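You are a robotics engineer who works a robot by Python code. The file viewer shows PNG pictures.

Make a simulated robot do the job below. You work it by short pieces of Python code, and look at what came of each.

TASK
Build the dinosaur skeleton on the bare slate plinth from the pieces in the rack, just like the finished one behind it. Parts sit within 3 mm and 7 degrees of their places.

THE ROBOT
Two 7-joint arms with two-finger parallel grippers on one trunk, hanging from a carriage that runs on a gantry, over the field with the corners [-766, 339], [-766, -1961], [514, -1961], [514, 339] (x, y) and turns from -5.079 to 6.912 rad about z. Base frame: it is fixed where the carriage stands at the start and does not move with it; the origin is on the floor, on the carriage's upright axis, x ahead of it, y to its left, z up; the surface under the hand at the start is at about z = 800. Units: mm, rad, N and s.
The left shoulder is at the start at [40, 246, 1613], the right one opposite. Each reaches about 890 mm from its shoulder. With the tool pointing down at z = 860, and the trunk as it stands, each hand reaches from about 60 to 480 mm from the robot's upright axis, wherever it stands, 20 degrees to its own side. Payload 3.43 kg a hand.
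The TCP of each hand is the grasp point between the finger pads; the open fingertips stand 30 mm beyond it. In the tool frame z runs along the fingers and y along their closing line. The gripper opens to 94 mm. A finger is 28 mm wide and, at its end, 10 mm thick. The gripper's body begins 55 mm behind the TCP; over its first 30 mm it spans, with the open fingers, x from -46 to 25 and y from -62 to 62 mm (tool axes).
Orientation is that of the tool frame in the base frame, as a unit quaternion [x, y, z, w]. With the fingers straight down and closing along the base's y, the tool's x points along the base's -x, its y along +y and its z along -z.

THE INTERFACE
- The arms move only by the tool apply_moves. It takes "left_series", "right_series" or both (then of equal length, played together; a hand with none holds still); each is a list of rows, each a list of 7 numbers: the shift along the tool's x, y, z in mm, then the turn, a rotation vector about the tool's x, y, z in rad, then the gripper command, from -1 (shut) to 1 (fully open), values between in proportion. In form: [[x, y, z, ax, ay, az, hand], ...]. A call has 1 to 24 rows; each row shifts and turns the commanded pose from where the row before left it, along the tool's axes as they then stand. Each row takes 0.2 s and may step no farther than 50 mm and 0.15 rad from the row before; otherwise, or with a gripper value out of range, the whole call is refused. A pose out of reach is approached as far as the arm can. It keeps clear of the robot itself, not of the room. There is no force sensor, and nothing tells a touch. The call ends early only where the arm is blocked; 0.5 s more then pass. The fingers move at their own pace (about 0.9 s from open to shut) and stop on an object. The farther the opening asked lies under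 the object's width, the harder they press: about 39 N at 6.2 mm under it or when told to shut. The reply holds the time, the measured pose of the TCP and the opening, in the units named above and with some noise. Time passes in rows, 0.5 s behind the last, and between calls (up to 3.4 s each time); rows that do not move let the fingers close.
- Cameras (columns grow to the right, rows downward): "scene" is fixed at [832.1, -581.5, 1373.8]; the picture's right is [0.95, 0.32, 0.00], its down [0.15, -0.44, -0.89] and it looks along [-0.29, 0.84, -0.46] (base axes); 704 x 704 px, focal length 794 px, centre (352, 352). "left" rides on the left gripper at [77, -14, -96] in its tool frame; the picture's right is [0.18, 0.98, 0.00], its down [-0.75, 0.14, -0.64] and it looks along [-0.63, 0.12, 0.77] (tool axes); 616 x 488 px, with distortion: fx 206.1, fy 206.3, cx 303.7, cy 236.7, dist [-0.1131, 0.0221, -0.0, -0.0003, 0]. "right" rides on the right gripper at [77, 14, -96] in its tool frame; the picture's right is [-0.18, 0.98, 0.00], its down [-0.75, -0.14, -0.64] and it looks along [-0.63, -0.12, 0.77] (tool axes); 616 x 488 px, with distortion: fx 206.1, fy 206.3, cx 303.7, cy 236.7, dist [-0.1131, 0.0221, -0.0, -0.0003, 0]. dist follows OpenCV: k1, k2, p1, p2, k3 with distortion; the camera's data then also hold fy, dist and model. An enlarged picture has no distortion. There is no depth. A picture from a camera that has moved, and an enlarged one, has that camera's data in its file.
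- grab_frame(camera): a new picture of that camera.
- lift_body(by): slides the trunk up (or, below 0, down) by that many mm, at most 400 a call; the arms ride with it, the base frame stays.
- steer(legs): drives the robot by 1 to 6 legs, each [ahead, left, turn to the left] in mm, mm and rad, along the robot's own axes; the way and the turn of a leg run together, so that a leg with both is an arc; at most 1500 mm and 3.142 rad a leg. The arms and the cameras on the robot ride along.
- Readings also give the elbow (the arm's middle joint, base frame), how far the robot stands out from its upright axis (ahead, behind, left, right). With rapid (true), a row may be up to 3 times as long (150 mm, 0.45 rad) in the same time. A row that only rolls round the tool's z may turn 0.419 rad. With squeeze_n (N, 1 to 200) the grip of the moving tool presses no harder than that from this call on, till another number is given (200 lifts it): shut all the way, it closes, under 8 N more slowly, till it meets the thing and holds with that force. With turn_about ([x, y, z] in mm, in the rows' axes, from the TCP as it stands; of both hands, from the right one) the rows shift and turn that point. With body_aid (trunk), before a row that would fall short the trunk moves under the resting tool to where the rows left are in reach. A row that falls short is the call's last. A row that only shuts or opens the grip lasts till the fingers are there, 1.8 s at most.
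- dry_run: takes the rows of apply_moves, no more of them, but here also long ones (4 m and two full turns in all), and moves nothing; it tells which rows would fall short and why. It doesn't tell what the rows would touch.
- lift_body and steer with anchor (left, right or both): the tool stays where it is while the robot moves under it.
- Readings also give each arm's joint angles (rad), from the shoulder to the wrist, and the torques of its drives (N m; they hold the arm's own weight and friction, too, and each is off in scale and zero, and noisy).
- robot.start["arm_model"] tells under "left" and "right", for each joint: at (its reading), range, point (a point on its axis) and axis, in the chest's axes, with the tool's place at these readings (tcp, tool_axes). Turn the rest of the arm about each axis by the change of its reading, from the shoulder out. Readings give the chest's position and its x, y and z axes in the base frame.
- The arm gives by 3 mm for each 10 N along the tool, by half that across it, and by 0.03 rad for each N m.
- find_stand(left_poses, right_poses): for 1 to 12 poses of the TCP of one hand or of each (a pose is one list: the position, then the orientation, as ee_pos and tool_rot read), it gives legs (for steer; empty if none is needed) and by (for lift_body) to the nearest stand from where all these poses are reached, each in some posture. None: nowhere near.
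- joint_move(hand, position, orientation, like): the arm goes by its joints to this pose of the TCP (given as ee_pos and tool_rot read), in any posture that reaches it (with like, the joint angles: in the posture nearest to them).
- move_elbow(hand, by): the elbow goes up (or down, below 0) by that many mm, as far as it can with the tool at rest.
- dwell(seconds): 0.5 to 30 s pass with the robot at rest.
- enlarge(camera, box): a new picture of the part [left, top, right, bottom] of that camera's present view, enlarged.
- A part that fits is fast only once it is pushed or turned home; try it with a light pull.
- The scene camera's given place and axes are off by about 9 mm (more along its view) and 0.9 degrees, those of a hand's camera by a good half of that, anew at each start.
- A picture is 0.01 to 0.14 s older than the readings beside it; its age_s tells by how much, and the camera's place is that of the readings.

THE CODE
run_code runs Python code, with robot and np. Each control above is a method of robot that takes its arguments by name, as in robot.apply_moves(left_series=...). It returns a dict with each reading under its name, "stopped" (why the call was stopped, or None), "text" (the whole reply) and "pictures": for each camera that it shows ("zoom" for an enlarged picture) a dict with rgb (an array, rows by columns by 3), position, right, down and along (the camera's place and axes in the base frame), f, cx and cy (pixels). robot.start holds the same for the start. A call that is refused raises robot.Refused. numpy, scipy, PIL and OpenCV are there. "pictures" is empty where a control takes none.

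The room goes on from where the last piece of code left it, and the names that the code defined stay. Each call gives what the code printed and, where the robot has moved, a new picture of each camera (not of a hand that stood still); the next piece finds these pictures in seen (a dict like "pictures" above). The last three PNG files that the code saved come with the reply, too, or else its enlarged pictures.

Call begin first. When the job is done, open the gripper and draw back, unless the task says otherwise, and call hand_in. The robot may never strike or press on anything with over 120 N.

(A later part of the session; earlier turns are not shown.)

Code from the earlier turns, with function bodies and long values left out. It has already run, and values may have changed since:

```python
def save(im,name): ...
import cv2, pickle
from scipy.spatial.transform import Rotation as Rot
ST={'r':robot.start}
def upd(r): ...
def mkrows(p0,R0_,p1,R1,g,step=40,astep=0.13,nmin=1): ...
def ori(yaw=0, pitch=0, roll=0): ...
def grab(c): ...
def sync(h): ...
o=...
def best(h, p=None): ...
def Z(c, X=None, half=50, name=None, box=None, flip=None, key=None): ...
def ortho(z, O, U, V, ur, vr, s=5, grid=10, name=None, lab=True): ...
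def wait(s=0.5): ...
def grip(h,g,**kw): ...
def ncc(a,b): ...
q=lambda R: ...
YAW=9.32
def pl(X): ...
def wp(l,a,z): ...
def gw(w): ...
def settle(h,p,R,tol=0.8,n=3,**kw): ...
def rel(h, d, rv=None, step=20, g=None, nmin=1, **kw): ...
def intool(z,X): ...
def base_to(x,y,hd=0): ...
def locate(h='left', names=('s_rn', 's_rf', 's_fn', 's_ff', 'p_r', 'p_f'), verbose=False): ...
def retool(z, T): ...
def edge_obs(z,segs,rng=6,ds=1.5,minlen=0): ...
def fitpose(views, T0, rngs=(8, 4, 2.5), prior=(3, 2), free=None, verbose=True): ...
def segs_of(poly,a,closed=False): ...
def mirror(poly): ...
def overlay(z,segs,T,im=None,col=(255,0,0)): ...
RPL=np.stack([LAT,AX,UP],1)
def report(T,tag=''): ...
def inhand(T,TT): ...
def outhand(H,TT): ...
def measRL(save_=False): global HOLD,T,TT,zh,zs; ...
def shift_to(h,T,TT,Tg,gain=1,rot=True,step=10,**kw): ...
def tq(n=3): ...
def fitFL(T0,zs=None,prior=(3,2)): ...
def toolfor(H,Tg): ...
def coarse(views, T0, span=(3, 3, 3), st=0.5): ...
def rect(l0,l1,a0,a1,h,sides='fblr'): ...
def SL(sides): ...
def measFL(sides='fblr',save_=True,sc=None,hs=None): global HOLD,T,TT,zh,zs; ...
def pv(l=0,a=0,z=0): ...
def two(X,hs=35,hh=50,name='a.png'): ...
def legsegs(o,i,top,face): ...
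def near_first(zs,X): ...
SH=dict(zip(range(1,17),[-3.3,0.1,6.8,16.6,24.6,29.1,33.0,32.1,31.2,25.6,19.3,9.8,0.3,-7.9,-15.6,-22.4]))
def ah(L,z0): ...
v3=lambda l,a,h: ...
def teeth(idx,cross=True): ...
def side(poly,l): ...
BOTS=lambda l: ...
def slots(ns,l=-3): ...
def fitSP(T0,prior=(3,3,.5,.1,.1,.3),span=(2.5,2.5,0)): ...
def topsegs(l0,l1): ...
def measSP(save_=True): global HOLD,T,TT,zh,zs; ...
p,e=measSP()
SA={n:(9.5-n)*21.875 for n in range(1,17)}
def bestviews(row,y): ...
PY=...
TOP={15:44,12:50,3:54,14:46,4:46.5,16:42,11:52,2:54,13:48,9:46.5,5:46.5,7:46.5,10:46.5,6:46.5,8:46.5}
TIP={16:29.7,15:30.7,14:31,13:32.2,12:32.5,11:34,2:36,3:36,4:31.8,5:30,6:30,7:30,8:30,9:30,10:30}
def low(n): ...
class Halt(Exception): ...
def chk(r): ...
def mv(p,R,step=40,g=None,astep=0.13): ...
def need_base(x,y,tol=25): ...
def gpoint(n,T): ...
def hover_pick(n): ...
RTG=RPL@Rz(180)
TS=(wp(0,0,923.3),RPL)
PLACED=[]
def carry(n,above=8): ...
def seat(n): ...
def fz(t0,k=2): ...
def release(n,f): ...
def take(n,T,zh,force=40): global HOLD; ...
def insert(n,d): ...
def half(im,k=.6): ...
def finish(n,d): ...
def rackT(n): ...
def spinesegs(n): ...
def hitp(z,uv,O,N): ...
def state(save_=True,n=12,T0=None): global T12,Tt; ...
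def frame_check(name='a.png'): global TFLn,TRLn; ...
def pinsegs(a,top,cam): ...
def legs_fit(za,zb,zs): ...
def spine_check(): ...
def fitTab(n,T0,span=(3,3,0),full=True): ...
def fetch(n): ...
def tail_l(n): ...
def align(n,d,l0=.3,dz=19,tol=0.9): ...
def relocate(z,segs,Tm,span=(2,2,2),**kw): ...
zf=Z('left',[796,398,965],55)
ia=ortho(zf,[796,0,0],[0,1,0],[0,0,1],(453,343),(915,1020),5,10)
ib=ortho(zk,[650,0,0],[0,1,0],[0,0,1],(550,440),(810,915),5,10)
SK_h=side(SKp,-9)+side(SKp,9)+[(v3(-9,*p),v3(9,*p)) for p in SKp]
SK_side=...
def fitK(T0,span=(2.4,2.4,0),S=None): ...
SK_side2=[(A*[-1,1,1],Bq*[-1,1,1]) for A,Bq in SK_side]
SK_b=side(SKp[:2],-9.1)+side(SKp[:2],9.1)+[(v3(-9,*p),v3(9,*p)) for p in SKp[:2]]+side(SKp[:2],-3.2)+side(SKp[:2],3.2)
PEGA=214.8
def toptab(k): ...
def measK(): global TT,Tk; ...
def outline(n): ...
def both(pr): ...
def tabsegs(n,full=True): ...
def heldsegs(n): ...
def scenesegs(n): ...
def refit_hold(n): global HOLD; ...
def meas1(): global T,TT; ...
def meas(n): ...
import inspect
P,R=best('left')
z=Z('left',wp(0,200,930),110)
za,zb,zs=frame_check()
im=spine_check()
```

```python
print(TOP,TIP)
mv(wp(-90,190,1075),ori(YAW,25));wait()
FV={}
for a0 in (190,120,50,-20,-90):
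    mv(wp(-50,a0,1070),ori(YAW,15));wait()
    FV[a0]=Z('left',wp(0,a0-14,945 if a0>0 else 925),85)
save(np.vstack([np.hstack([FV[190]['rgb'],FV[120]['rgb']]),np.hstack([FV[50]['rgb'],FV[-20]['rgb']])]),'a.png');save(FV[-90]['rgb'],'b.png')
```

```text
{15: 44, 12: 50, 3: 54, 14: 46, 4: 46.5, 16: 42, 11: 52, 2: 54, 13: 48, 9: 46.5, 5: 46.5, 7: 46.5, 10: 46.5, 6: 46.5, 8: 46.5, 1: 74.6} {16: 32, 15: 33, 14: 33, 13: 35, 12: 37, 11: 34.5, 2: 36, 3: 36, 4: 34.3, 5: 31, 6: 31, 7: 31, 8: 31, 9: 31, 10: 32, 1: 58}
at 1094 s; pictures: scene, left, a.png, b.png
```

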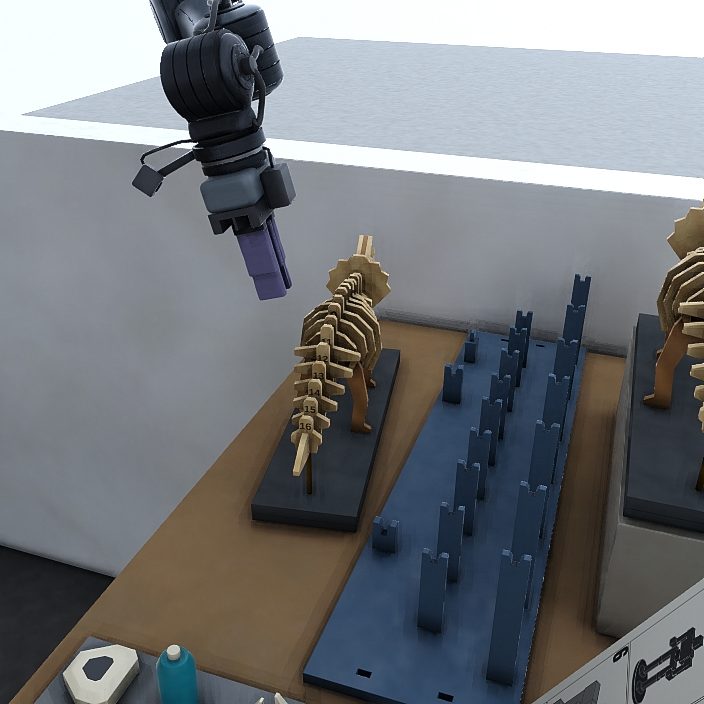

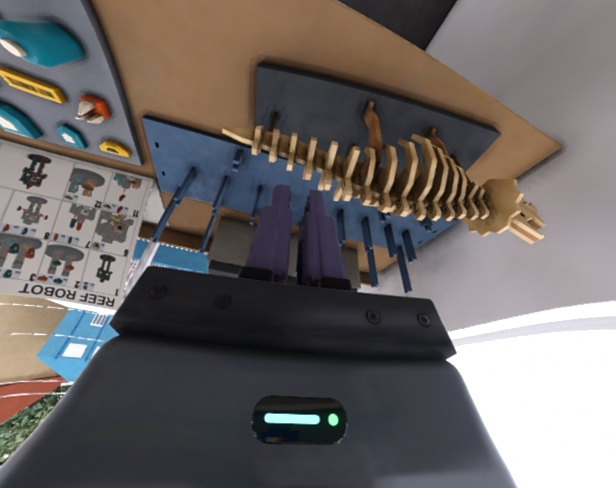

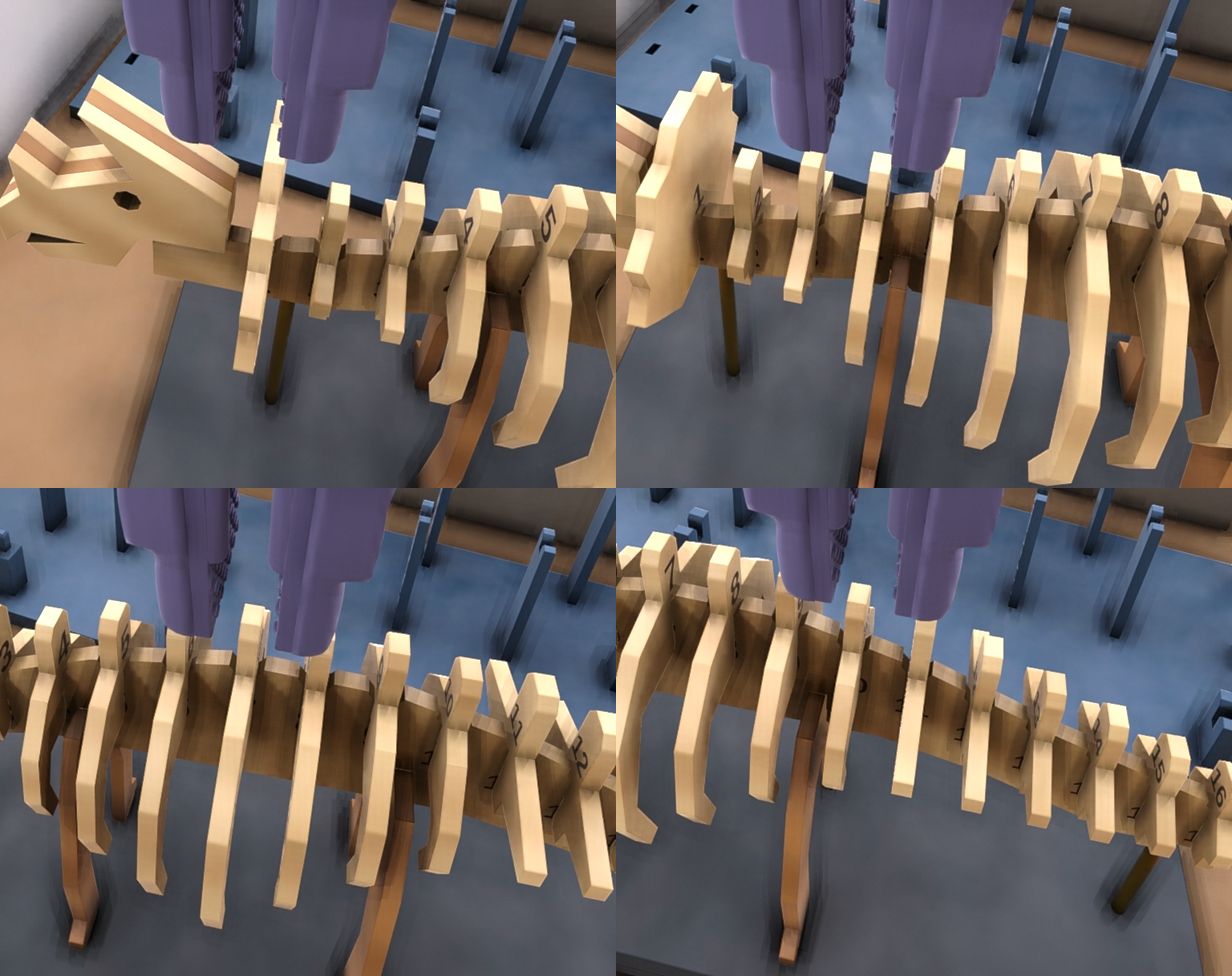

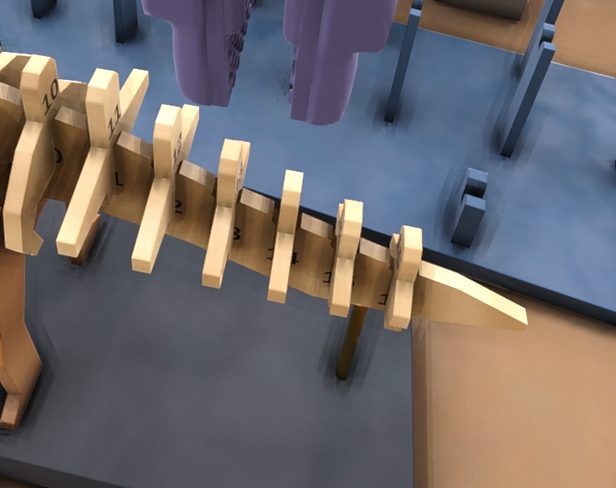

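```python
ims=[]
asg={190:(2,3,4),120:(2,5,6,7),50:(5,7,9,10),-20:(8,10,12,13),-90:(11,12,13,14,15,16)}
for a0,ks in asg.items():
    z=FV[a0];im=z['rgb'].copy()
    for k in ks:
        zs=Z('scene',wp(0,SA[k],seat(k)+35),30)
        t=SH[k]-14+TOP[k];pr=[(-7,t-3.7),(-4,t),(4,t),(7,t-3.7)]
        Ss=segs_of(pr,SA[k]+3)[:2]+segs_of(pr,SA[k]-3)[1:]+[(v3(7,SA[k]+3,t-3.7),v3(7,SA[k]+3,t-12)),(v3(4,SA[k]+3,t),v3(7,SA[k]+3,t-3.7))]
        Sh=toptab(k)
        V=[(z,Sh),(zs,Ss)]
        A=fitpose(V,coarse(V,TS,(2,2,2)),rngs=(4,2.5),prior=(3,3,3,.01,.01,.01),verbose=False)
        c=v3(0,SA[k],t);d=pl(A[0]+A[1]@c)-pl(TS[0]+TS[1]@c)
        print(a0,k,'tab top off (l,a,z)',d)
        im=overlay(z,Sh,TS,im)
    ims.append(im)
save(np.vstack([np.hstack(ims[:2]),np.hstack(ims[2:4])]),'a.png')
zs=Z('scene',wp(0,-20,935),85);im=zs['rgb'].copy()
for k in range(2,17):
    t=SH[k]-14+TOP[k];pr=[(-7,t-3.7),(-4,t),(4,t),(7,t-3.7)];im=overlay(zs,segs_of(pr,SA[k]-3),TS,im)
save(im,'b.png');print(pl(TS[0]))
```

```text
190 2 tab top off (l,a,z) [-0.09  0.99  1.87]
190 3 tab top off (l,a,z) [-0.17  0.98  1.37]
190 4 tab top off (l,a,z) [ 2.1   0.02 -1.3 ]
120 2 tab top off (l,a,z) [ 0.2  -0.54 -0.38]
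120 5 tab top off (l,a,z) [ 0.32 -0.6  -0.03]
120 6 tab top off (l,a,z) [ 0.26 -0.48 -0.21]
120 7 tab top off (l,a,z) [ 0.35 -0.43 -0.22]
50 5 tab top off (l,a,z) [ 0.34 -0.73  0.03]
50 7 tab top off (l,a,z) [ 0.39 -0.68 -0.11]
50 9 tab top off (l,a,z) [ 0.45 -0.71 -0.02]
50 10 tab top off (l,a,z) [ 0.54 -0.69  0.05]
-20 8 tab top off (l,a,z) [ 0.48 -0.91  0.03]
-20 10 tab top off (l,a,z) [ 0.6  -0.9   0.14]
-20 12 tab top off (l,a,z) [ 0.75 -0.86 -0.72]
-20 13 tab top off (l,a,z) [ 0.81 -0.8  -0.82]
-90 11 tab top off (l,a,z) [ 0.79 -1.09 -0.52]
-90 12 tab top off (l,a,z) [ 0.79 -1.1  -0.61]
-90 13 tab top off (l,a,z) [ 0.86 -1.11 -0.66]
-90 14 tab top off (l,a,z) [ 0.96 -1.19 -0.74]
-90 15 tab top off (l,a,z) [ 0.85 -1.16 -0.85]
-90 16 tab top off (l,a,z) [ 0.97 -1.14 -0.96]
[  0.    0.  923.3]
at 1094 s; pictures: a.png, b.png
```

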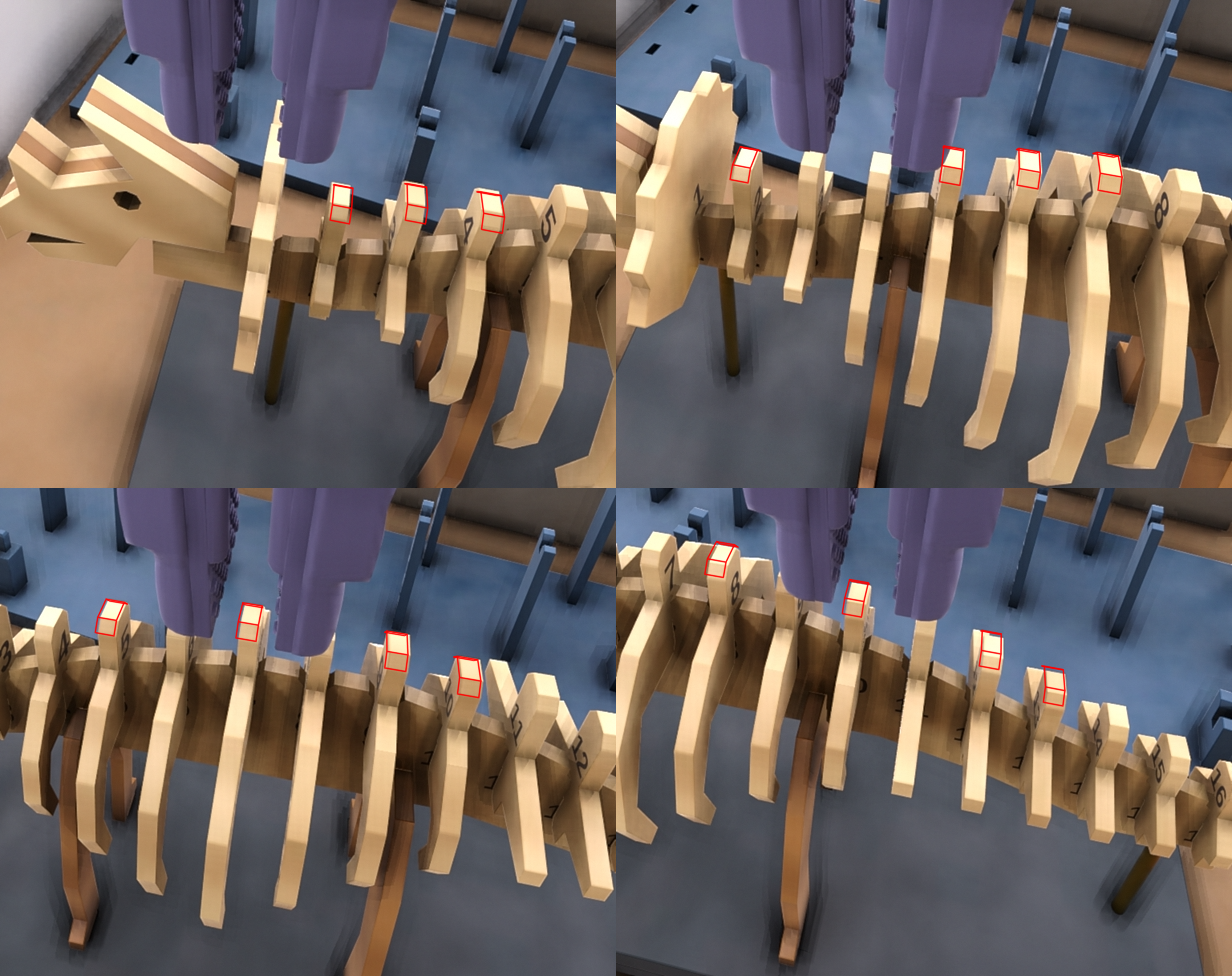

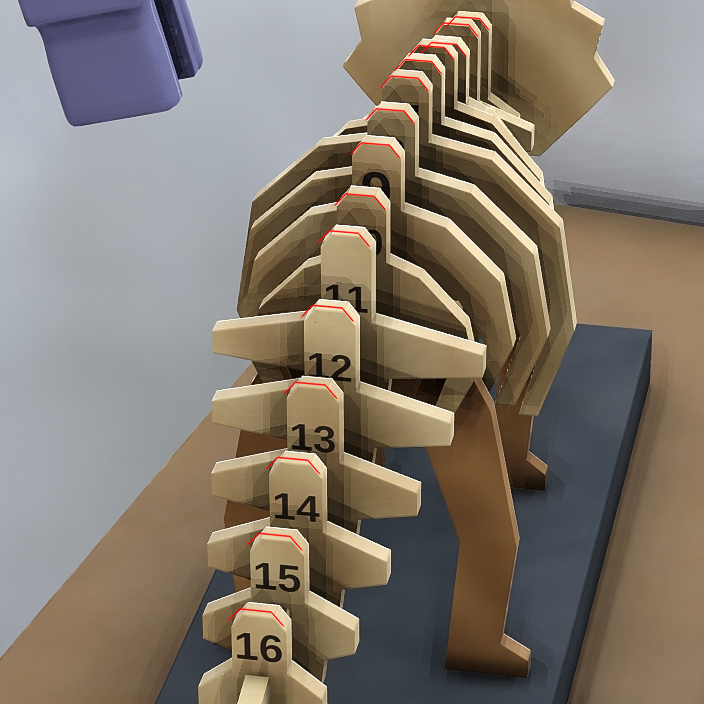

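```python
mv(wp(-100,-20,1085),ori(YAW,30));wait()
grip('left',1);wait()
mv(wp(-100,120,1085),ori(YAW,35));
mv(wp(-100,200,1060),ori(YAW,45));wait()
zm=Z('left',wp(0,215,935),90)
p=grab('left');save(p['rgb'][::-1,::-1].copy(),'b.png')
o=ortho(zm,wp(-9,0,923.3),pv(0,1,0),pv(0,0,1),(300,140),(-40,75),s=5)
save(np.hstack([cv2.resize(zm['rgb'],(int(616*575/488),575)),o]),'a.png')
print(zf['position'],zf['along'],ia.shape,ib.shape,PY)
save(np.hstack([cv2.resize(ia,(600,int(600*ia.shape[0]/ia.shape[1])))]),'c.png')
```

```text
Traceback (most recent call last):
  File "code116", line 3, in <module>
    mv(wp(-100,120,1085),ori(YAW,35));
    ~~^^^^^^^^^^^^^^^^^^^^^^^^^^^^^^^
  File "code66", line 30, in mv
    return chk(play('left',mkrows(P0,R0_,np.array(p,float),R,GR['left'],step,astep)))
  File "code66", line 25, in chk
    if r.get('stopped') or 'short' in r['text']: raise Halt(r['text'][:900])
                                                 ^^^^^^^^^^^^^^^^^^^^^^^^^^^
Halt: t: 1098.6
left_ee_pos: [433.2, 216.2, 1084.4]
left_tool_rot: [-0.079, 0.959, 0.027, 0.271]
left_width: 93.9
left_joint angles: [1.154, 0.565, -2.557, 2.276, -0.506, -1.534, 3.004]
left_joint torques: [11.37, 2.5, 2.94, 5.47, 0.2, -0.45, -0.13]
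left_elbow: [536.5, 412.9, 1439.2]
left hand out of reach, approached as far as the arm can: row 2 (row 2: joint 3, 7 at its end (1 is at the shoulder); short by 23.0 mm and 0.017 rad)
right_ee_pos: [339.3, -395.6, 1150.4]
right_tool_rot: [0.263, 0.965, -0.001, -0.001]
right_width: 94.1
right_joint angles: [1.065, 1.864, -2.108, 2.443, -0.672, -0.593, 2.34]
right_joint torques: [-0.52, 7.43, 3.03, 4.01, 0.02, -0.22, -0.03]
right_elbow: [202.0, -578.5, 1607.6]
left joints allow a turn about the tool's z of: [6.283, 0.0]
trunk travel left (down, up): [-739.0, 42.0]
robot x, y, heading: [234.9, 2.2, -0.005]
stands out: [384.0, 105.0, 493.0, 654.0]
che
at 1099 s; pictures: scene, left
```

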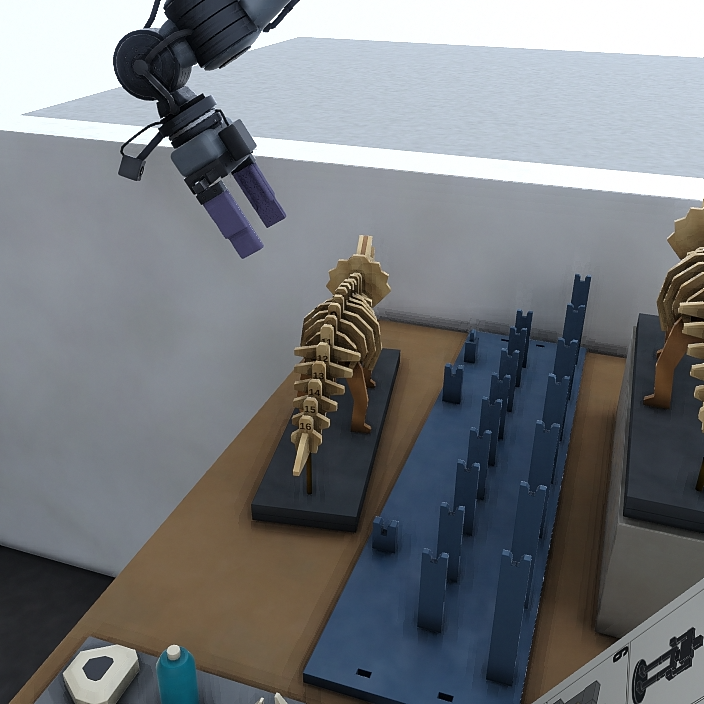

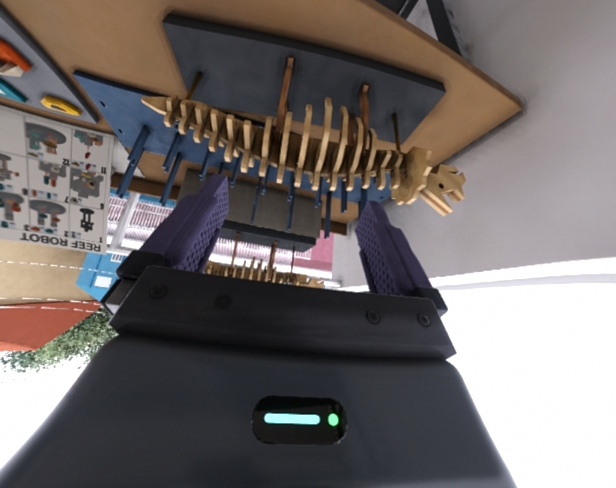

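```python
sync('left') if 'h' in inspect.signature(sync).parameters else sync()
P,R=best('left');print(P)
for tgt,Rr in ((P+[0,0,60],R),(P+[0,-20,60],ori(YAW,55)),(P+[-20,0,60],ori(-5,55)),(P+[40,60,60],ori(-10,55))):
    rows=mkrows(P,R,tgt,Rr,1,40,0.13)
    r=robot.dry_run(left_series=[list(map(float,x)) for x in rows]);print(tgt,r['text'][:500]);print()
```

```text
[ 433.    216.85 1084.43]
[ 433.    216.85 1144.43] every row is in reach

[ 433.    196.85 1144.43] left hand would fall short: row 4 (row 4: joint 3, 6, 7 at its end (1 is at the shoulder); short by 12.0 mm and 0.087 rad; another posture of the arm reaches the last pose; with body_aid the robot looks for a place from which the rows are in reach)

[ 413.    216.85 1144.43] left hand would fall short: row 1, 2, 3, 4 (row 1: joint 3, 7 at its end (1 is at the shoulder); short by 12.0 mm and 0.087 rad; another posture of the arm reaches the last pose; with body_aid the robot looks for a place from which the rows are in reach)

[ 473.    276.85 1144.43] left hand would fall short: row 1, 2, 3, 4, 5 (row 1: joint 3, 7 at its end (1 is at the shoulder); short by 17.0 mm and 0.105 rad; another posture of the arm reaches the last pose; with body_aid the robot looks for a place from which the rows are in reach)
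at 1099 s; pictures: scene
```

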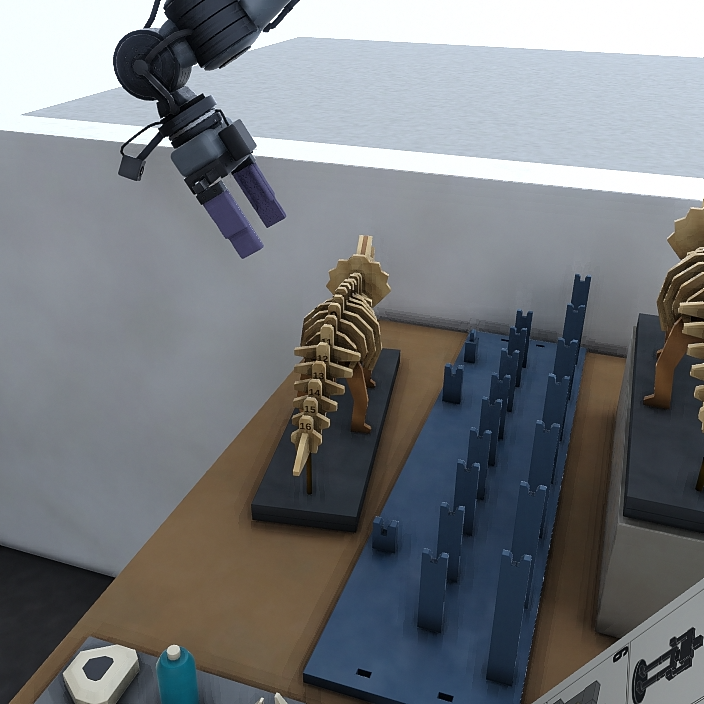

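```python
P,R=best('left')
mv(P+[0,0,110],R);wait()
p=grab('left')
zm=Z('left',wp(0,50,920),150);zfin=Z('left',np.array([980,330,1020]),90)
save(np.hstack([zm['rgb'],zfin['rgb']]),'a.png');print(ST['r']['left_joint angles'],ST['r']['left_elbow'])
```

```text
Traceback (most recent call last):
  File "code118", line 2, in <module>
    mv(P+[0,0,110],R);wait()
    ~~^^^^^^^^^^^^^^^
  File "code66", line 30, in mv
    return chk(play('left',mkrows(P0,R0_,np.array(p,float),R,GR['left'],step,astep)))
  File "code66", line 25, in chk
    if r.get('stopped') or 'short' in r['text']: raise Halt(r['text'][:900])
                                                 ^^^^^^^^^^^^^^^^^^^^^^^^^^^
Halt: t: 1099.5
left_ee_pos: [432.6, 215.8, 1159.6]
left_tool_rot: [-0.079, 0.959, 0.026, 0.271]
left_width: 93.9
left_joint angles: [1.066, 0.885, -2.292, 2.513, -0.548, -1.621, 2.698]
left_joint torques: [10.1, 3.66, 2.6, 6.18, 0.21, -0.41, -0.03]
left_elbow: [471.6, 495.1, 1457.4]
left hand out of reach, approached as far as the arm can: row 3 (row 3: joint 4 at its end (1 is at the shoulder); short by 34.0 mm and 0.0 rad)
right_ee_pos: [339.6, -396.1, 1150.7]
right_tool_rot: [0.263, 0.965, -0.001, 0.0]
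right_width: 94.1
right_joint angles: [1.066, 1.866, -2.105, 2.447, -0.675, -0.593, 2.342]
right_joint torques: [-0.23, 6.91, 3.6, 3.63, 0.09, -0.11, -0.01]
right_elbow: [203.4, -575.8, 1605.6]
left joints allow a turn about the tool's z of: [5.76, -0.349]
trunk travel left (down, up): [-739.0, 42.0]
robot x, y, heading: [234.9, 2.2, -0.005]
stands out: [313.0, 106.0, 573.0, 654.0]
chest pos
at 1099 s; pictures: scene, left
```

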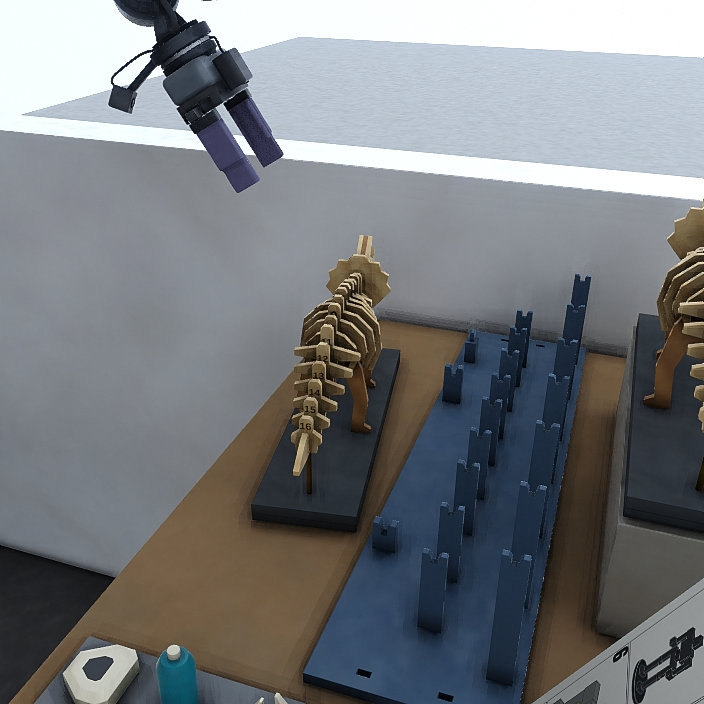

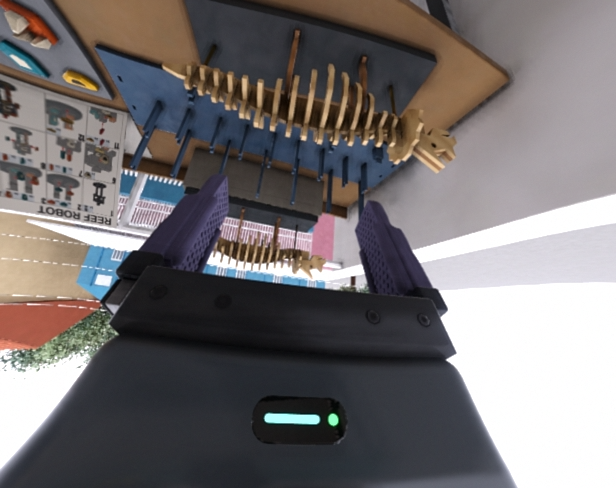

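```python
sync('left');wait()
zm=Z('left',box=[150,0,470,253]);zfin=Z('left',box=[205,205,335,308])
save(np.hstack([zm['rgb'],zfin['rgb']]),'a.png')
zm2=Z('left',box=[360,90,470,177]);zf2=Z('left',box=[270,235,335,286.5])
save(np.hstack([zm2['rgb'],zf2['rgb']]),'b.png')
print(ia.shape,ib.shape)
h=max(ia.shape[0],ib.shape[0]);pad=lambda x:np.pad(x,((0,h-x.shape[0]),(0,0),(0,0)))
save(np.hstack([pad(ia),pad(ib)]),'c.png')
```

```text
(525, 550, 3) (525, 550, 3)
at 1100 s; pictures: scene, a.png, b.png, c.png
```

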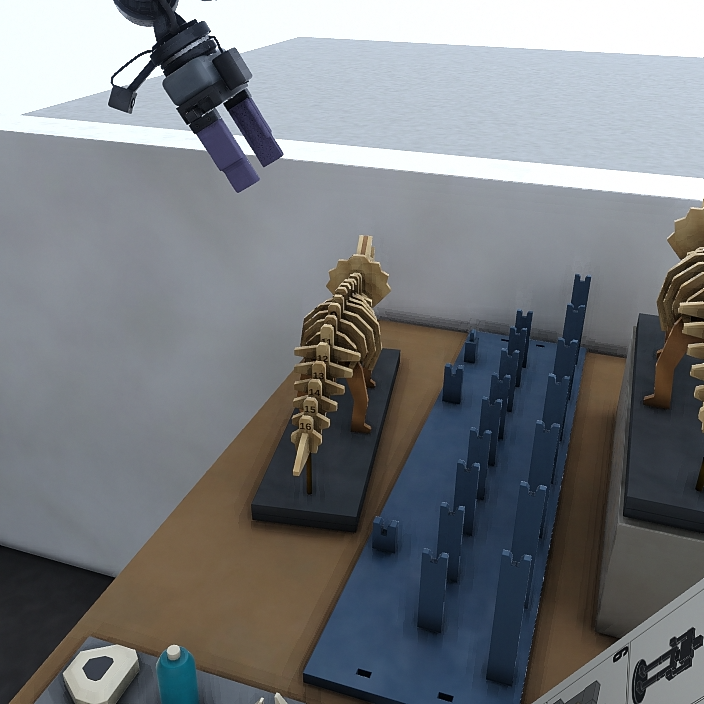

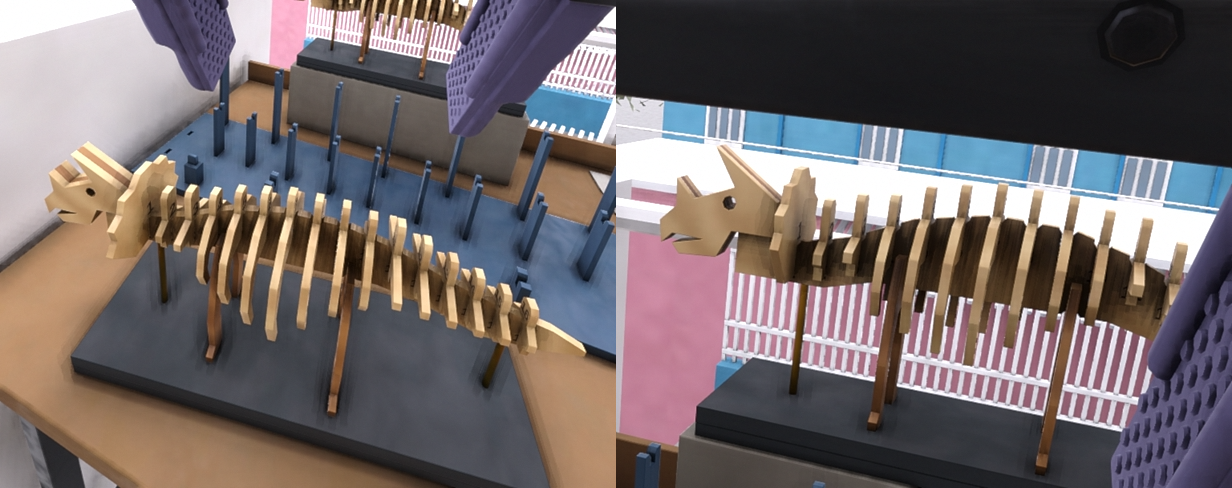

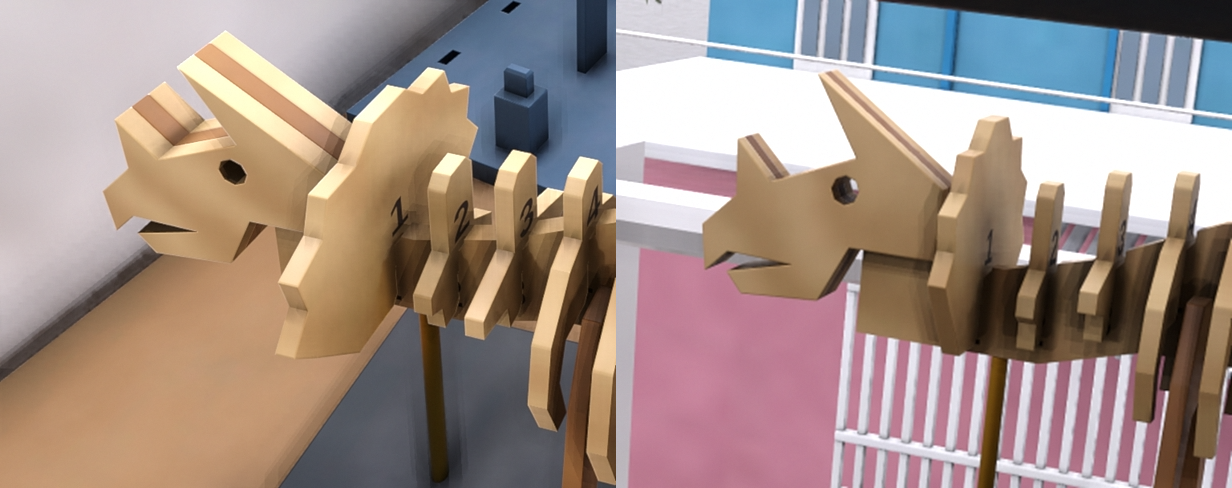

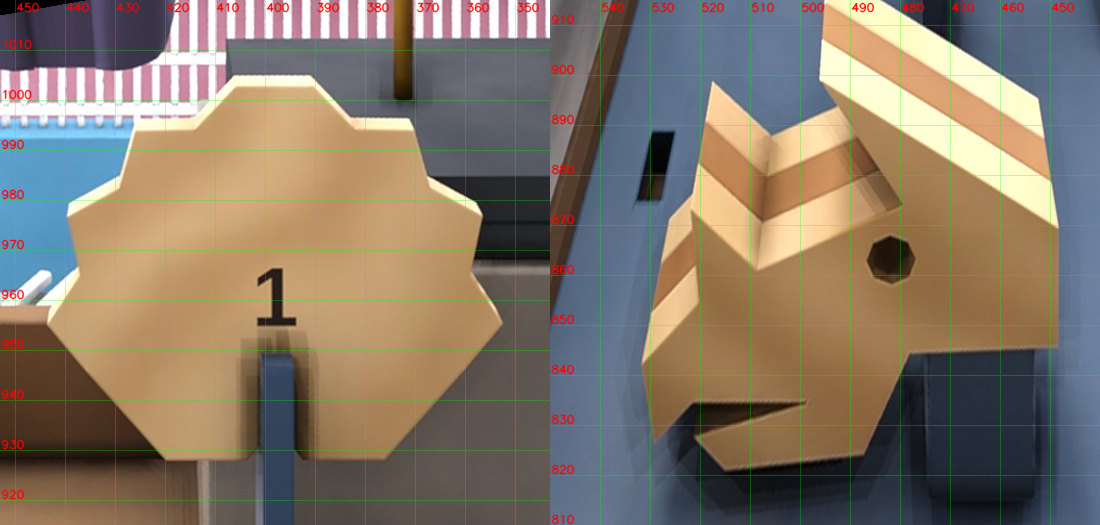

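```python
print(len(SK_b),len(SK_side),len(SK_side2),len(SK_h))
TKn=(wp(0,PEGA,932.9),RPL)
zs=Z('scene',wp(0,215,955),45)
ims=[]
for z in (FV[190],zm2):
    # re-locate this hand view by the tabs 2..4, then fit the skull
    Sr=toptab(2)+toptab(3)+toptab(4)
    A=fitpose([(z,Sr)],coarse([(z,Sr)],TS,(0,3,3)),rngs=(5,3),prior=(.02,3,3,.01,.01,.01),verbose=False);off=A[0]-TS[0]
    T0=(TKn[0]+off,TKn[1]);Sk=SK_side2
    B=fitpose([(z,Sk)],coarse([(z,Sk)],T0,(0,3,3)),rngs=(6,4,2.5),prior=(.05,3,3,4,.05,.05))
    print('view off',off@RPL,'skull rel',(B[0]-T0[0])@RPL,'rot',np.degrees(Rot.from_matrix(RPL.T@B[1]).as_rotvec()))
    ims.append(overlay(z,Sk,B,overlay(z,Sr,A),(0,200,0)))
Tn=(wp(0,SA[1],seat(1)),RTG);Sf=scenesegs(1)
Bf=fitpose([(zs,Sf)],coarse([(zs,Sf)],Tn,(2,0,2),.4),rngs=(4,2.5),prior=(2,.05,2,.03,3,.03))
print('frill',pl(Bf[0])-pl(Tn[0]),np.degrees(Rot.from_matrix(Bf[1]@RTG.T).as_rotvec())@RPL)
im=overlay(zs,Sf,Bf);im=overlay(zs,SK_b,TKn,im,(0,160,0))
save(np.hstack(ims),'a.png');save(im,'b.png');tail_l(16)
```

```text
6 11 11 7
fit n [86] med px 0.48
view off [-0.01  0.93  1.22] skull rel [0.05 0.8  1.82] rot [ 0.88 -0.14  0.  ]
fit n [92] med px 0.6
view off [-0.04 -0.25  1.7 ] skull rel [-0.1  -3.62 -0.08] rot [-1.03  0.18  0.  ]
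fit n [84] med px 0.53
frill [-0.22 -0.03  0.21] [-0.   -0.03  0.  ]
tail [  1.09  -0.01 923.26]
at 1100 s; pictures: a.png, b.png
```

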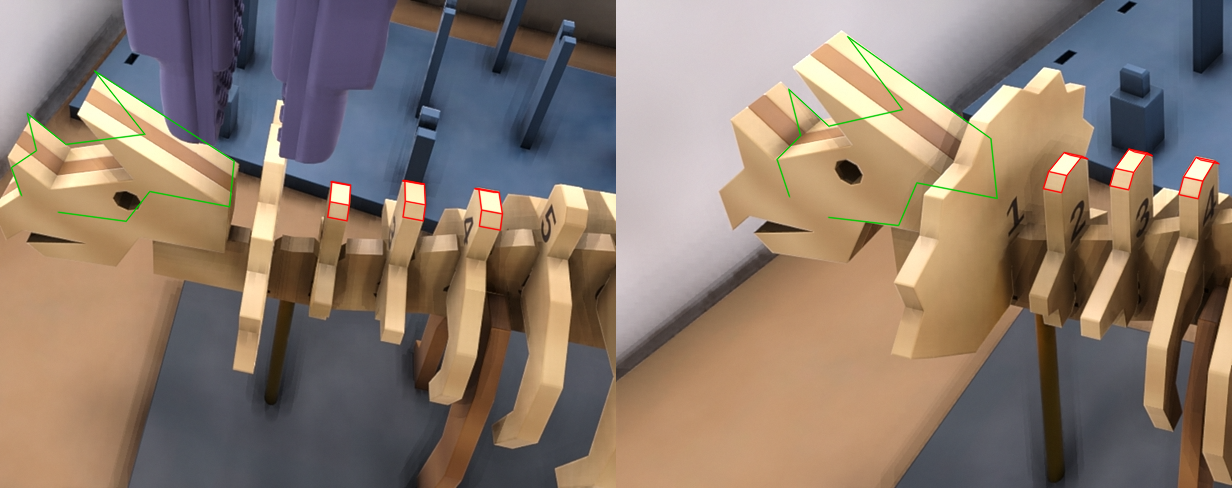

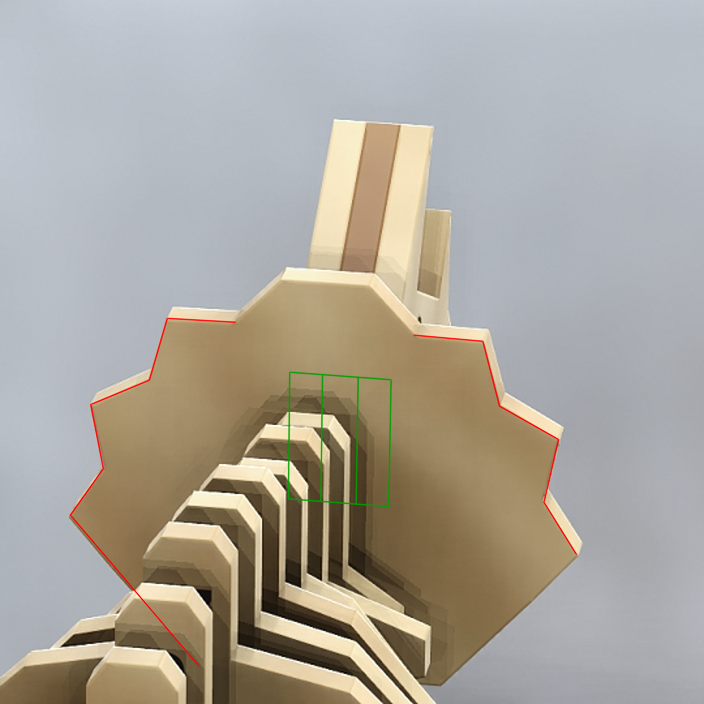

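```python
ims=[]
for z in (FV[190],zm2):
    Sr=toptab(2)+toptab(3)+toptab(4)
    A=fitpose([(z,Sr)],coarse([(z,Sr)],TS,(0,3,3)),rngs=(5,3),prior=(.02,3,3,.01,.01,.01),verbose=False);off=A[0]-TS[0]
    T0=(TKn[0]+off,TKn[1]);Sk=SK_side
    B=fitpose([(z,Sk)],coarse([(z,Sk)],T0,(0,3,3)),rngs=(6,4,2.5),prior=(.05,3,3,4,.05,.05))
    print('view off',off@RPL,'skull rel',(B[0]-T0[0])@RPL,'rot',np.degrees(Rot.from_matrix(RPL.T@B[1]).as_rotvec()))
    ims.append(overlay(z,Sk,B,overlay(z,Sr,A),(0,200,0)))
save(np.hstack(ims),'a.png')
r=robot.dwell(seconds=5);upd(r);tail_l(16)
```

```text
fit n [170] med px 0.2
view off [-0.01  0.93  1.22] skull rel [-0.02 -1.11  0.43] rot [ 0.31 -0.06  0.01]
fit n [174] med px 0.18
view off [-0.04 -0.25  1.7 ] skull rel [-0.03 -0.67  0.43] rot [ 0.69 -0.11  0.19]
tail [  1.09  -0.01 923.26]
at 1105 s; pictures: scene, a.png
```

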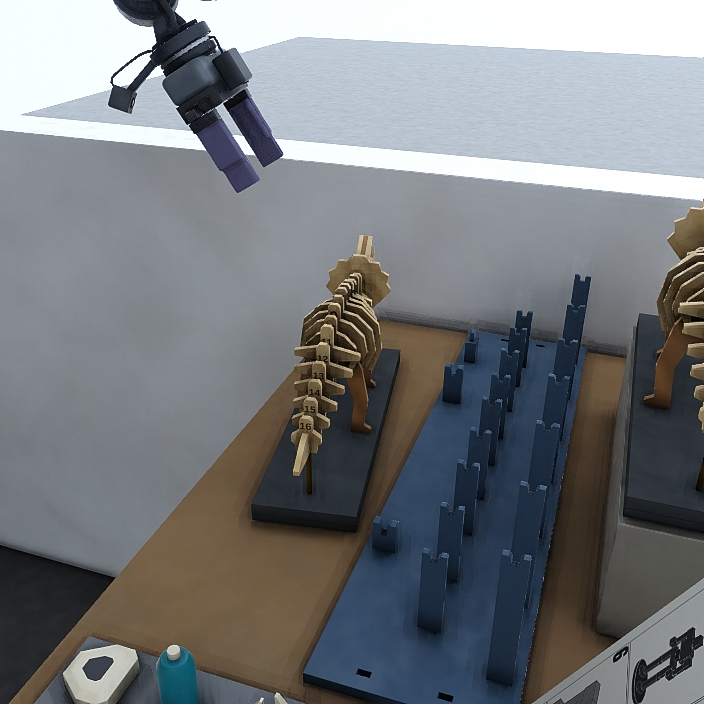

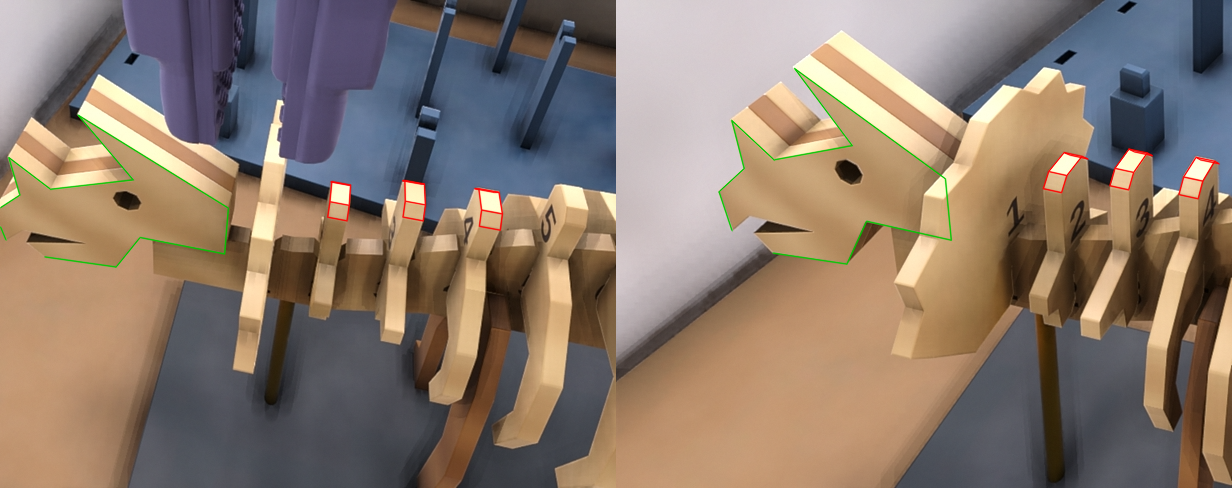

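```python
r=robot.steer(legs=[[-170,0,0]]);upd(r);print(r['stopped'],r['left_ee_pos'],r['left_width'],r['right_ee_pos'],r['right_width'])
tail_l(16)
zs=Z('scene',wp(0,30,890),160);save(zs['rgb'],'a.png')
```

```text
None [261.8, 216.9, 1159.2] 93.9 [168.1, -394.2, 1150.4] 94.1
tail [  0.51   0.08 922.64]
at 1107 s; pictures: scene, right, left, a.png
```

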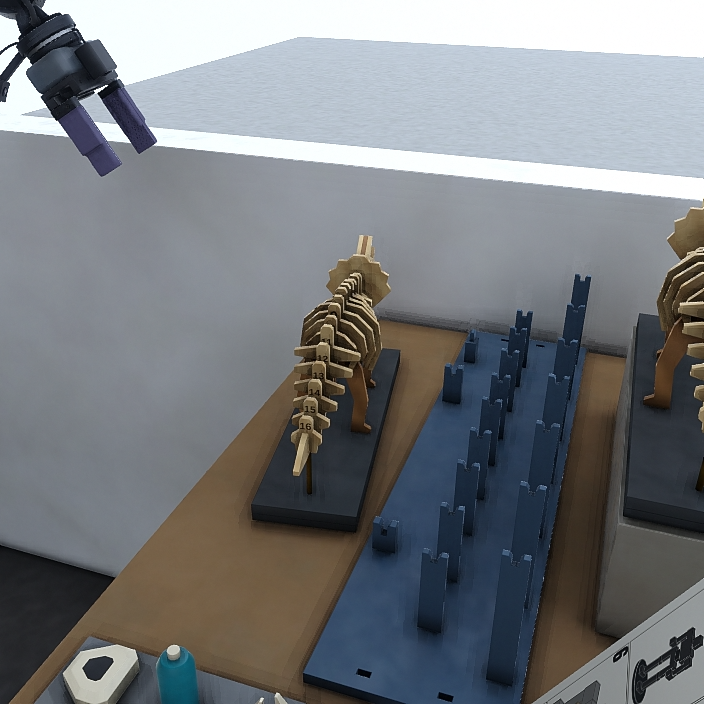

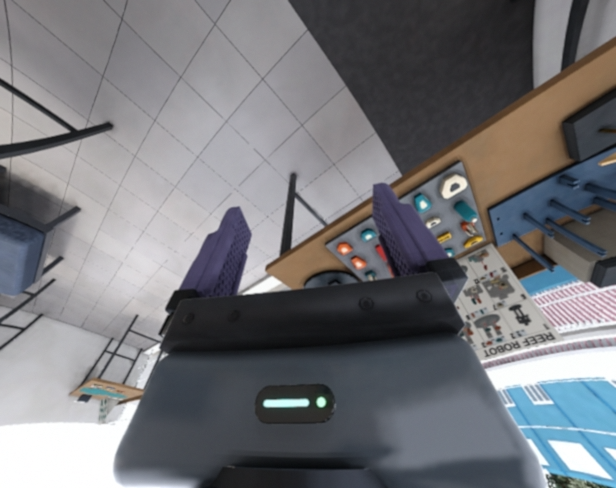

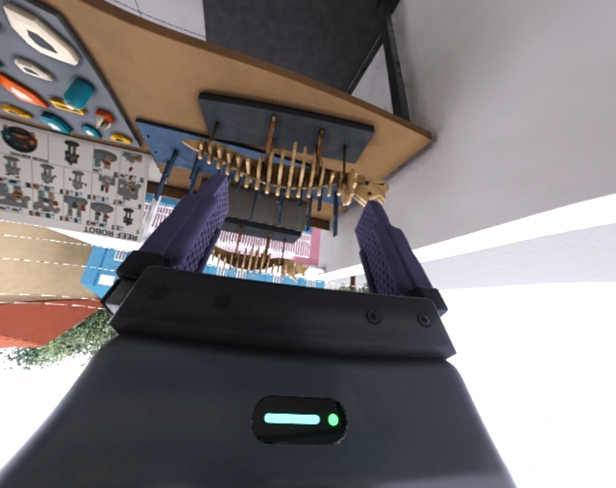

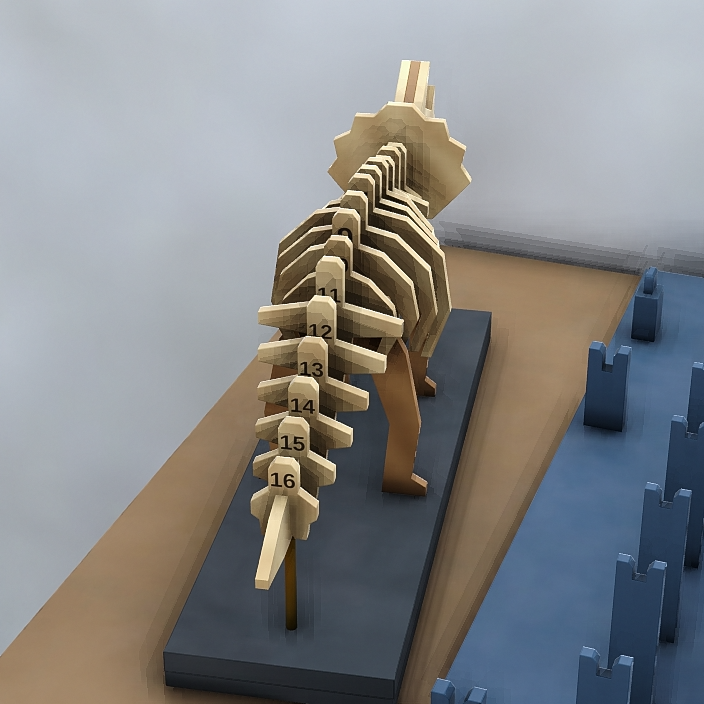

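Request:
hand_in()

```text
Handed in.
```

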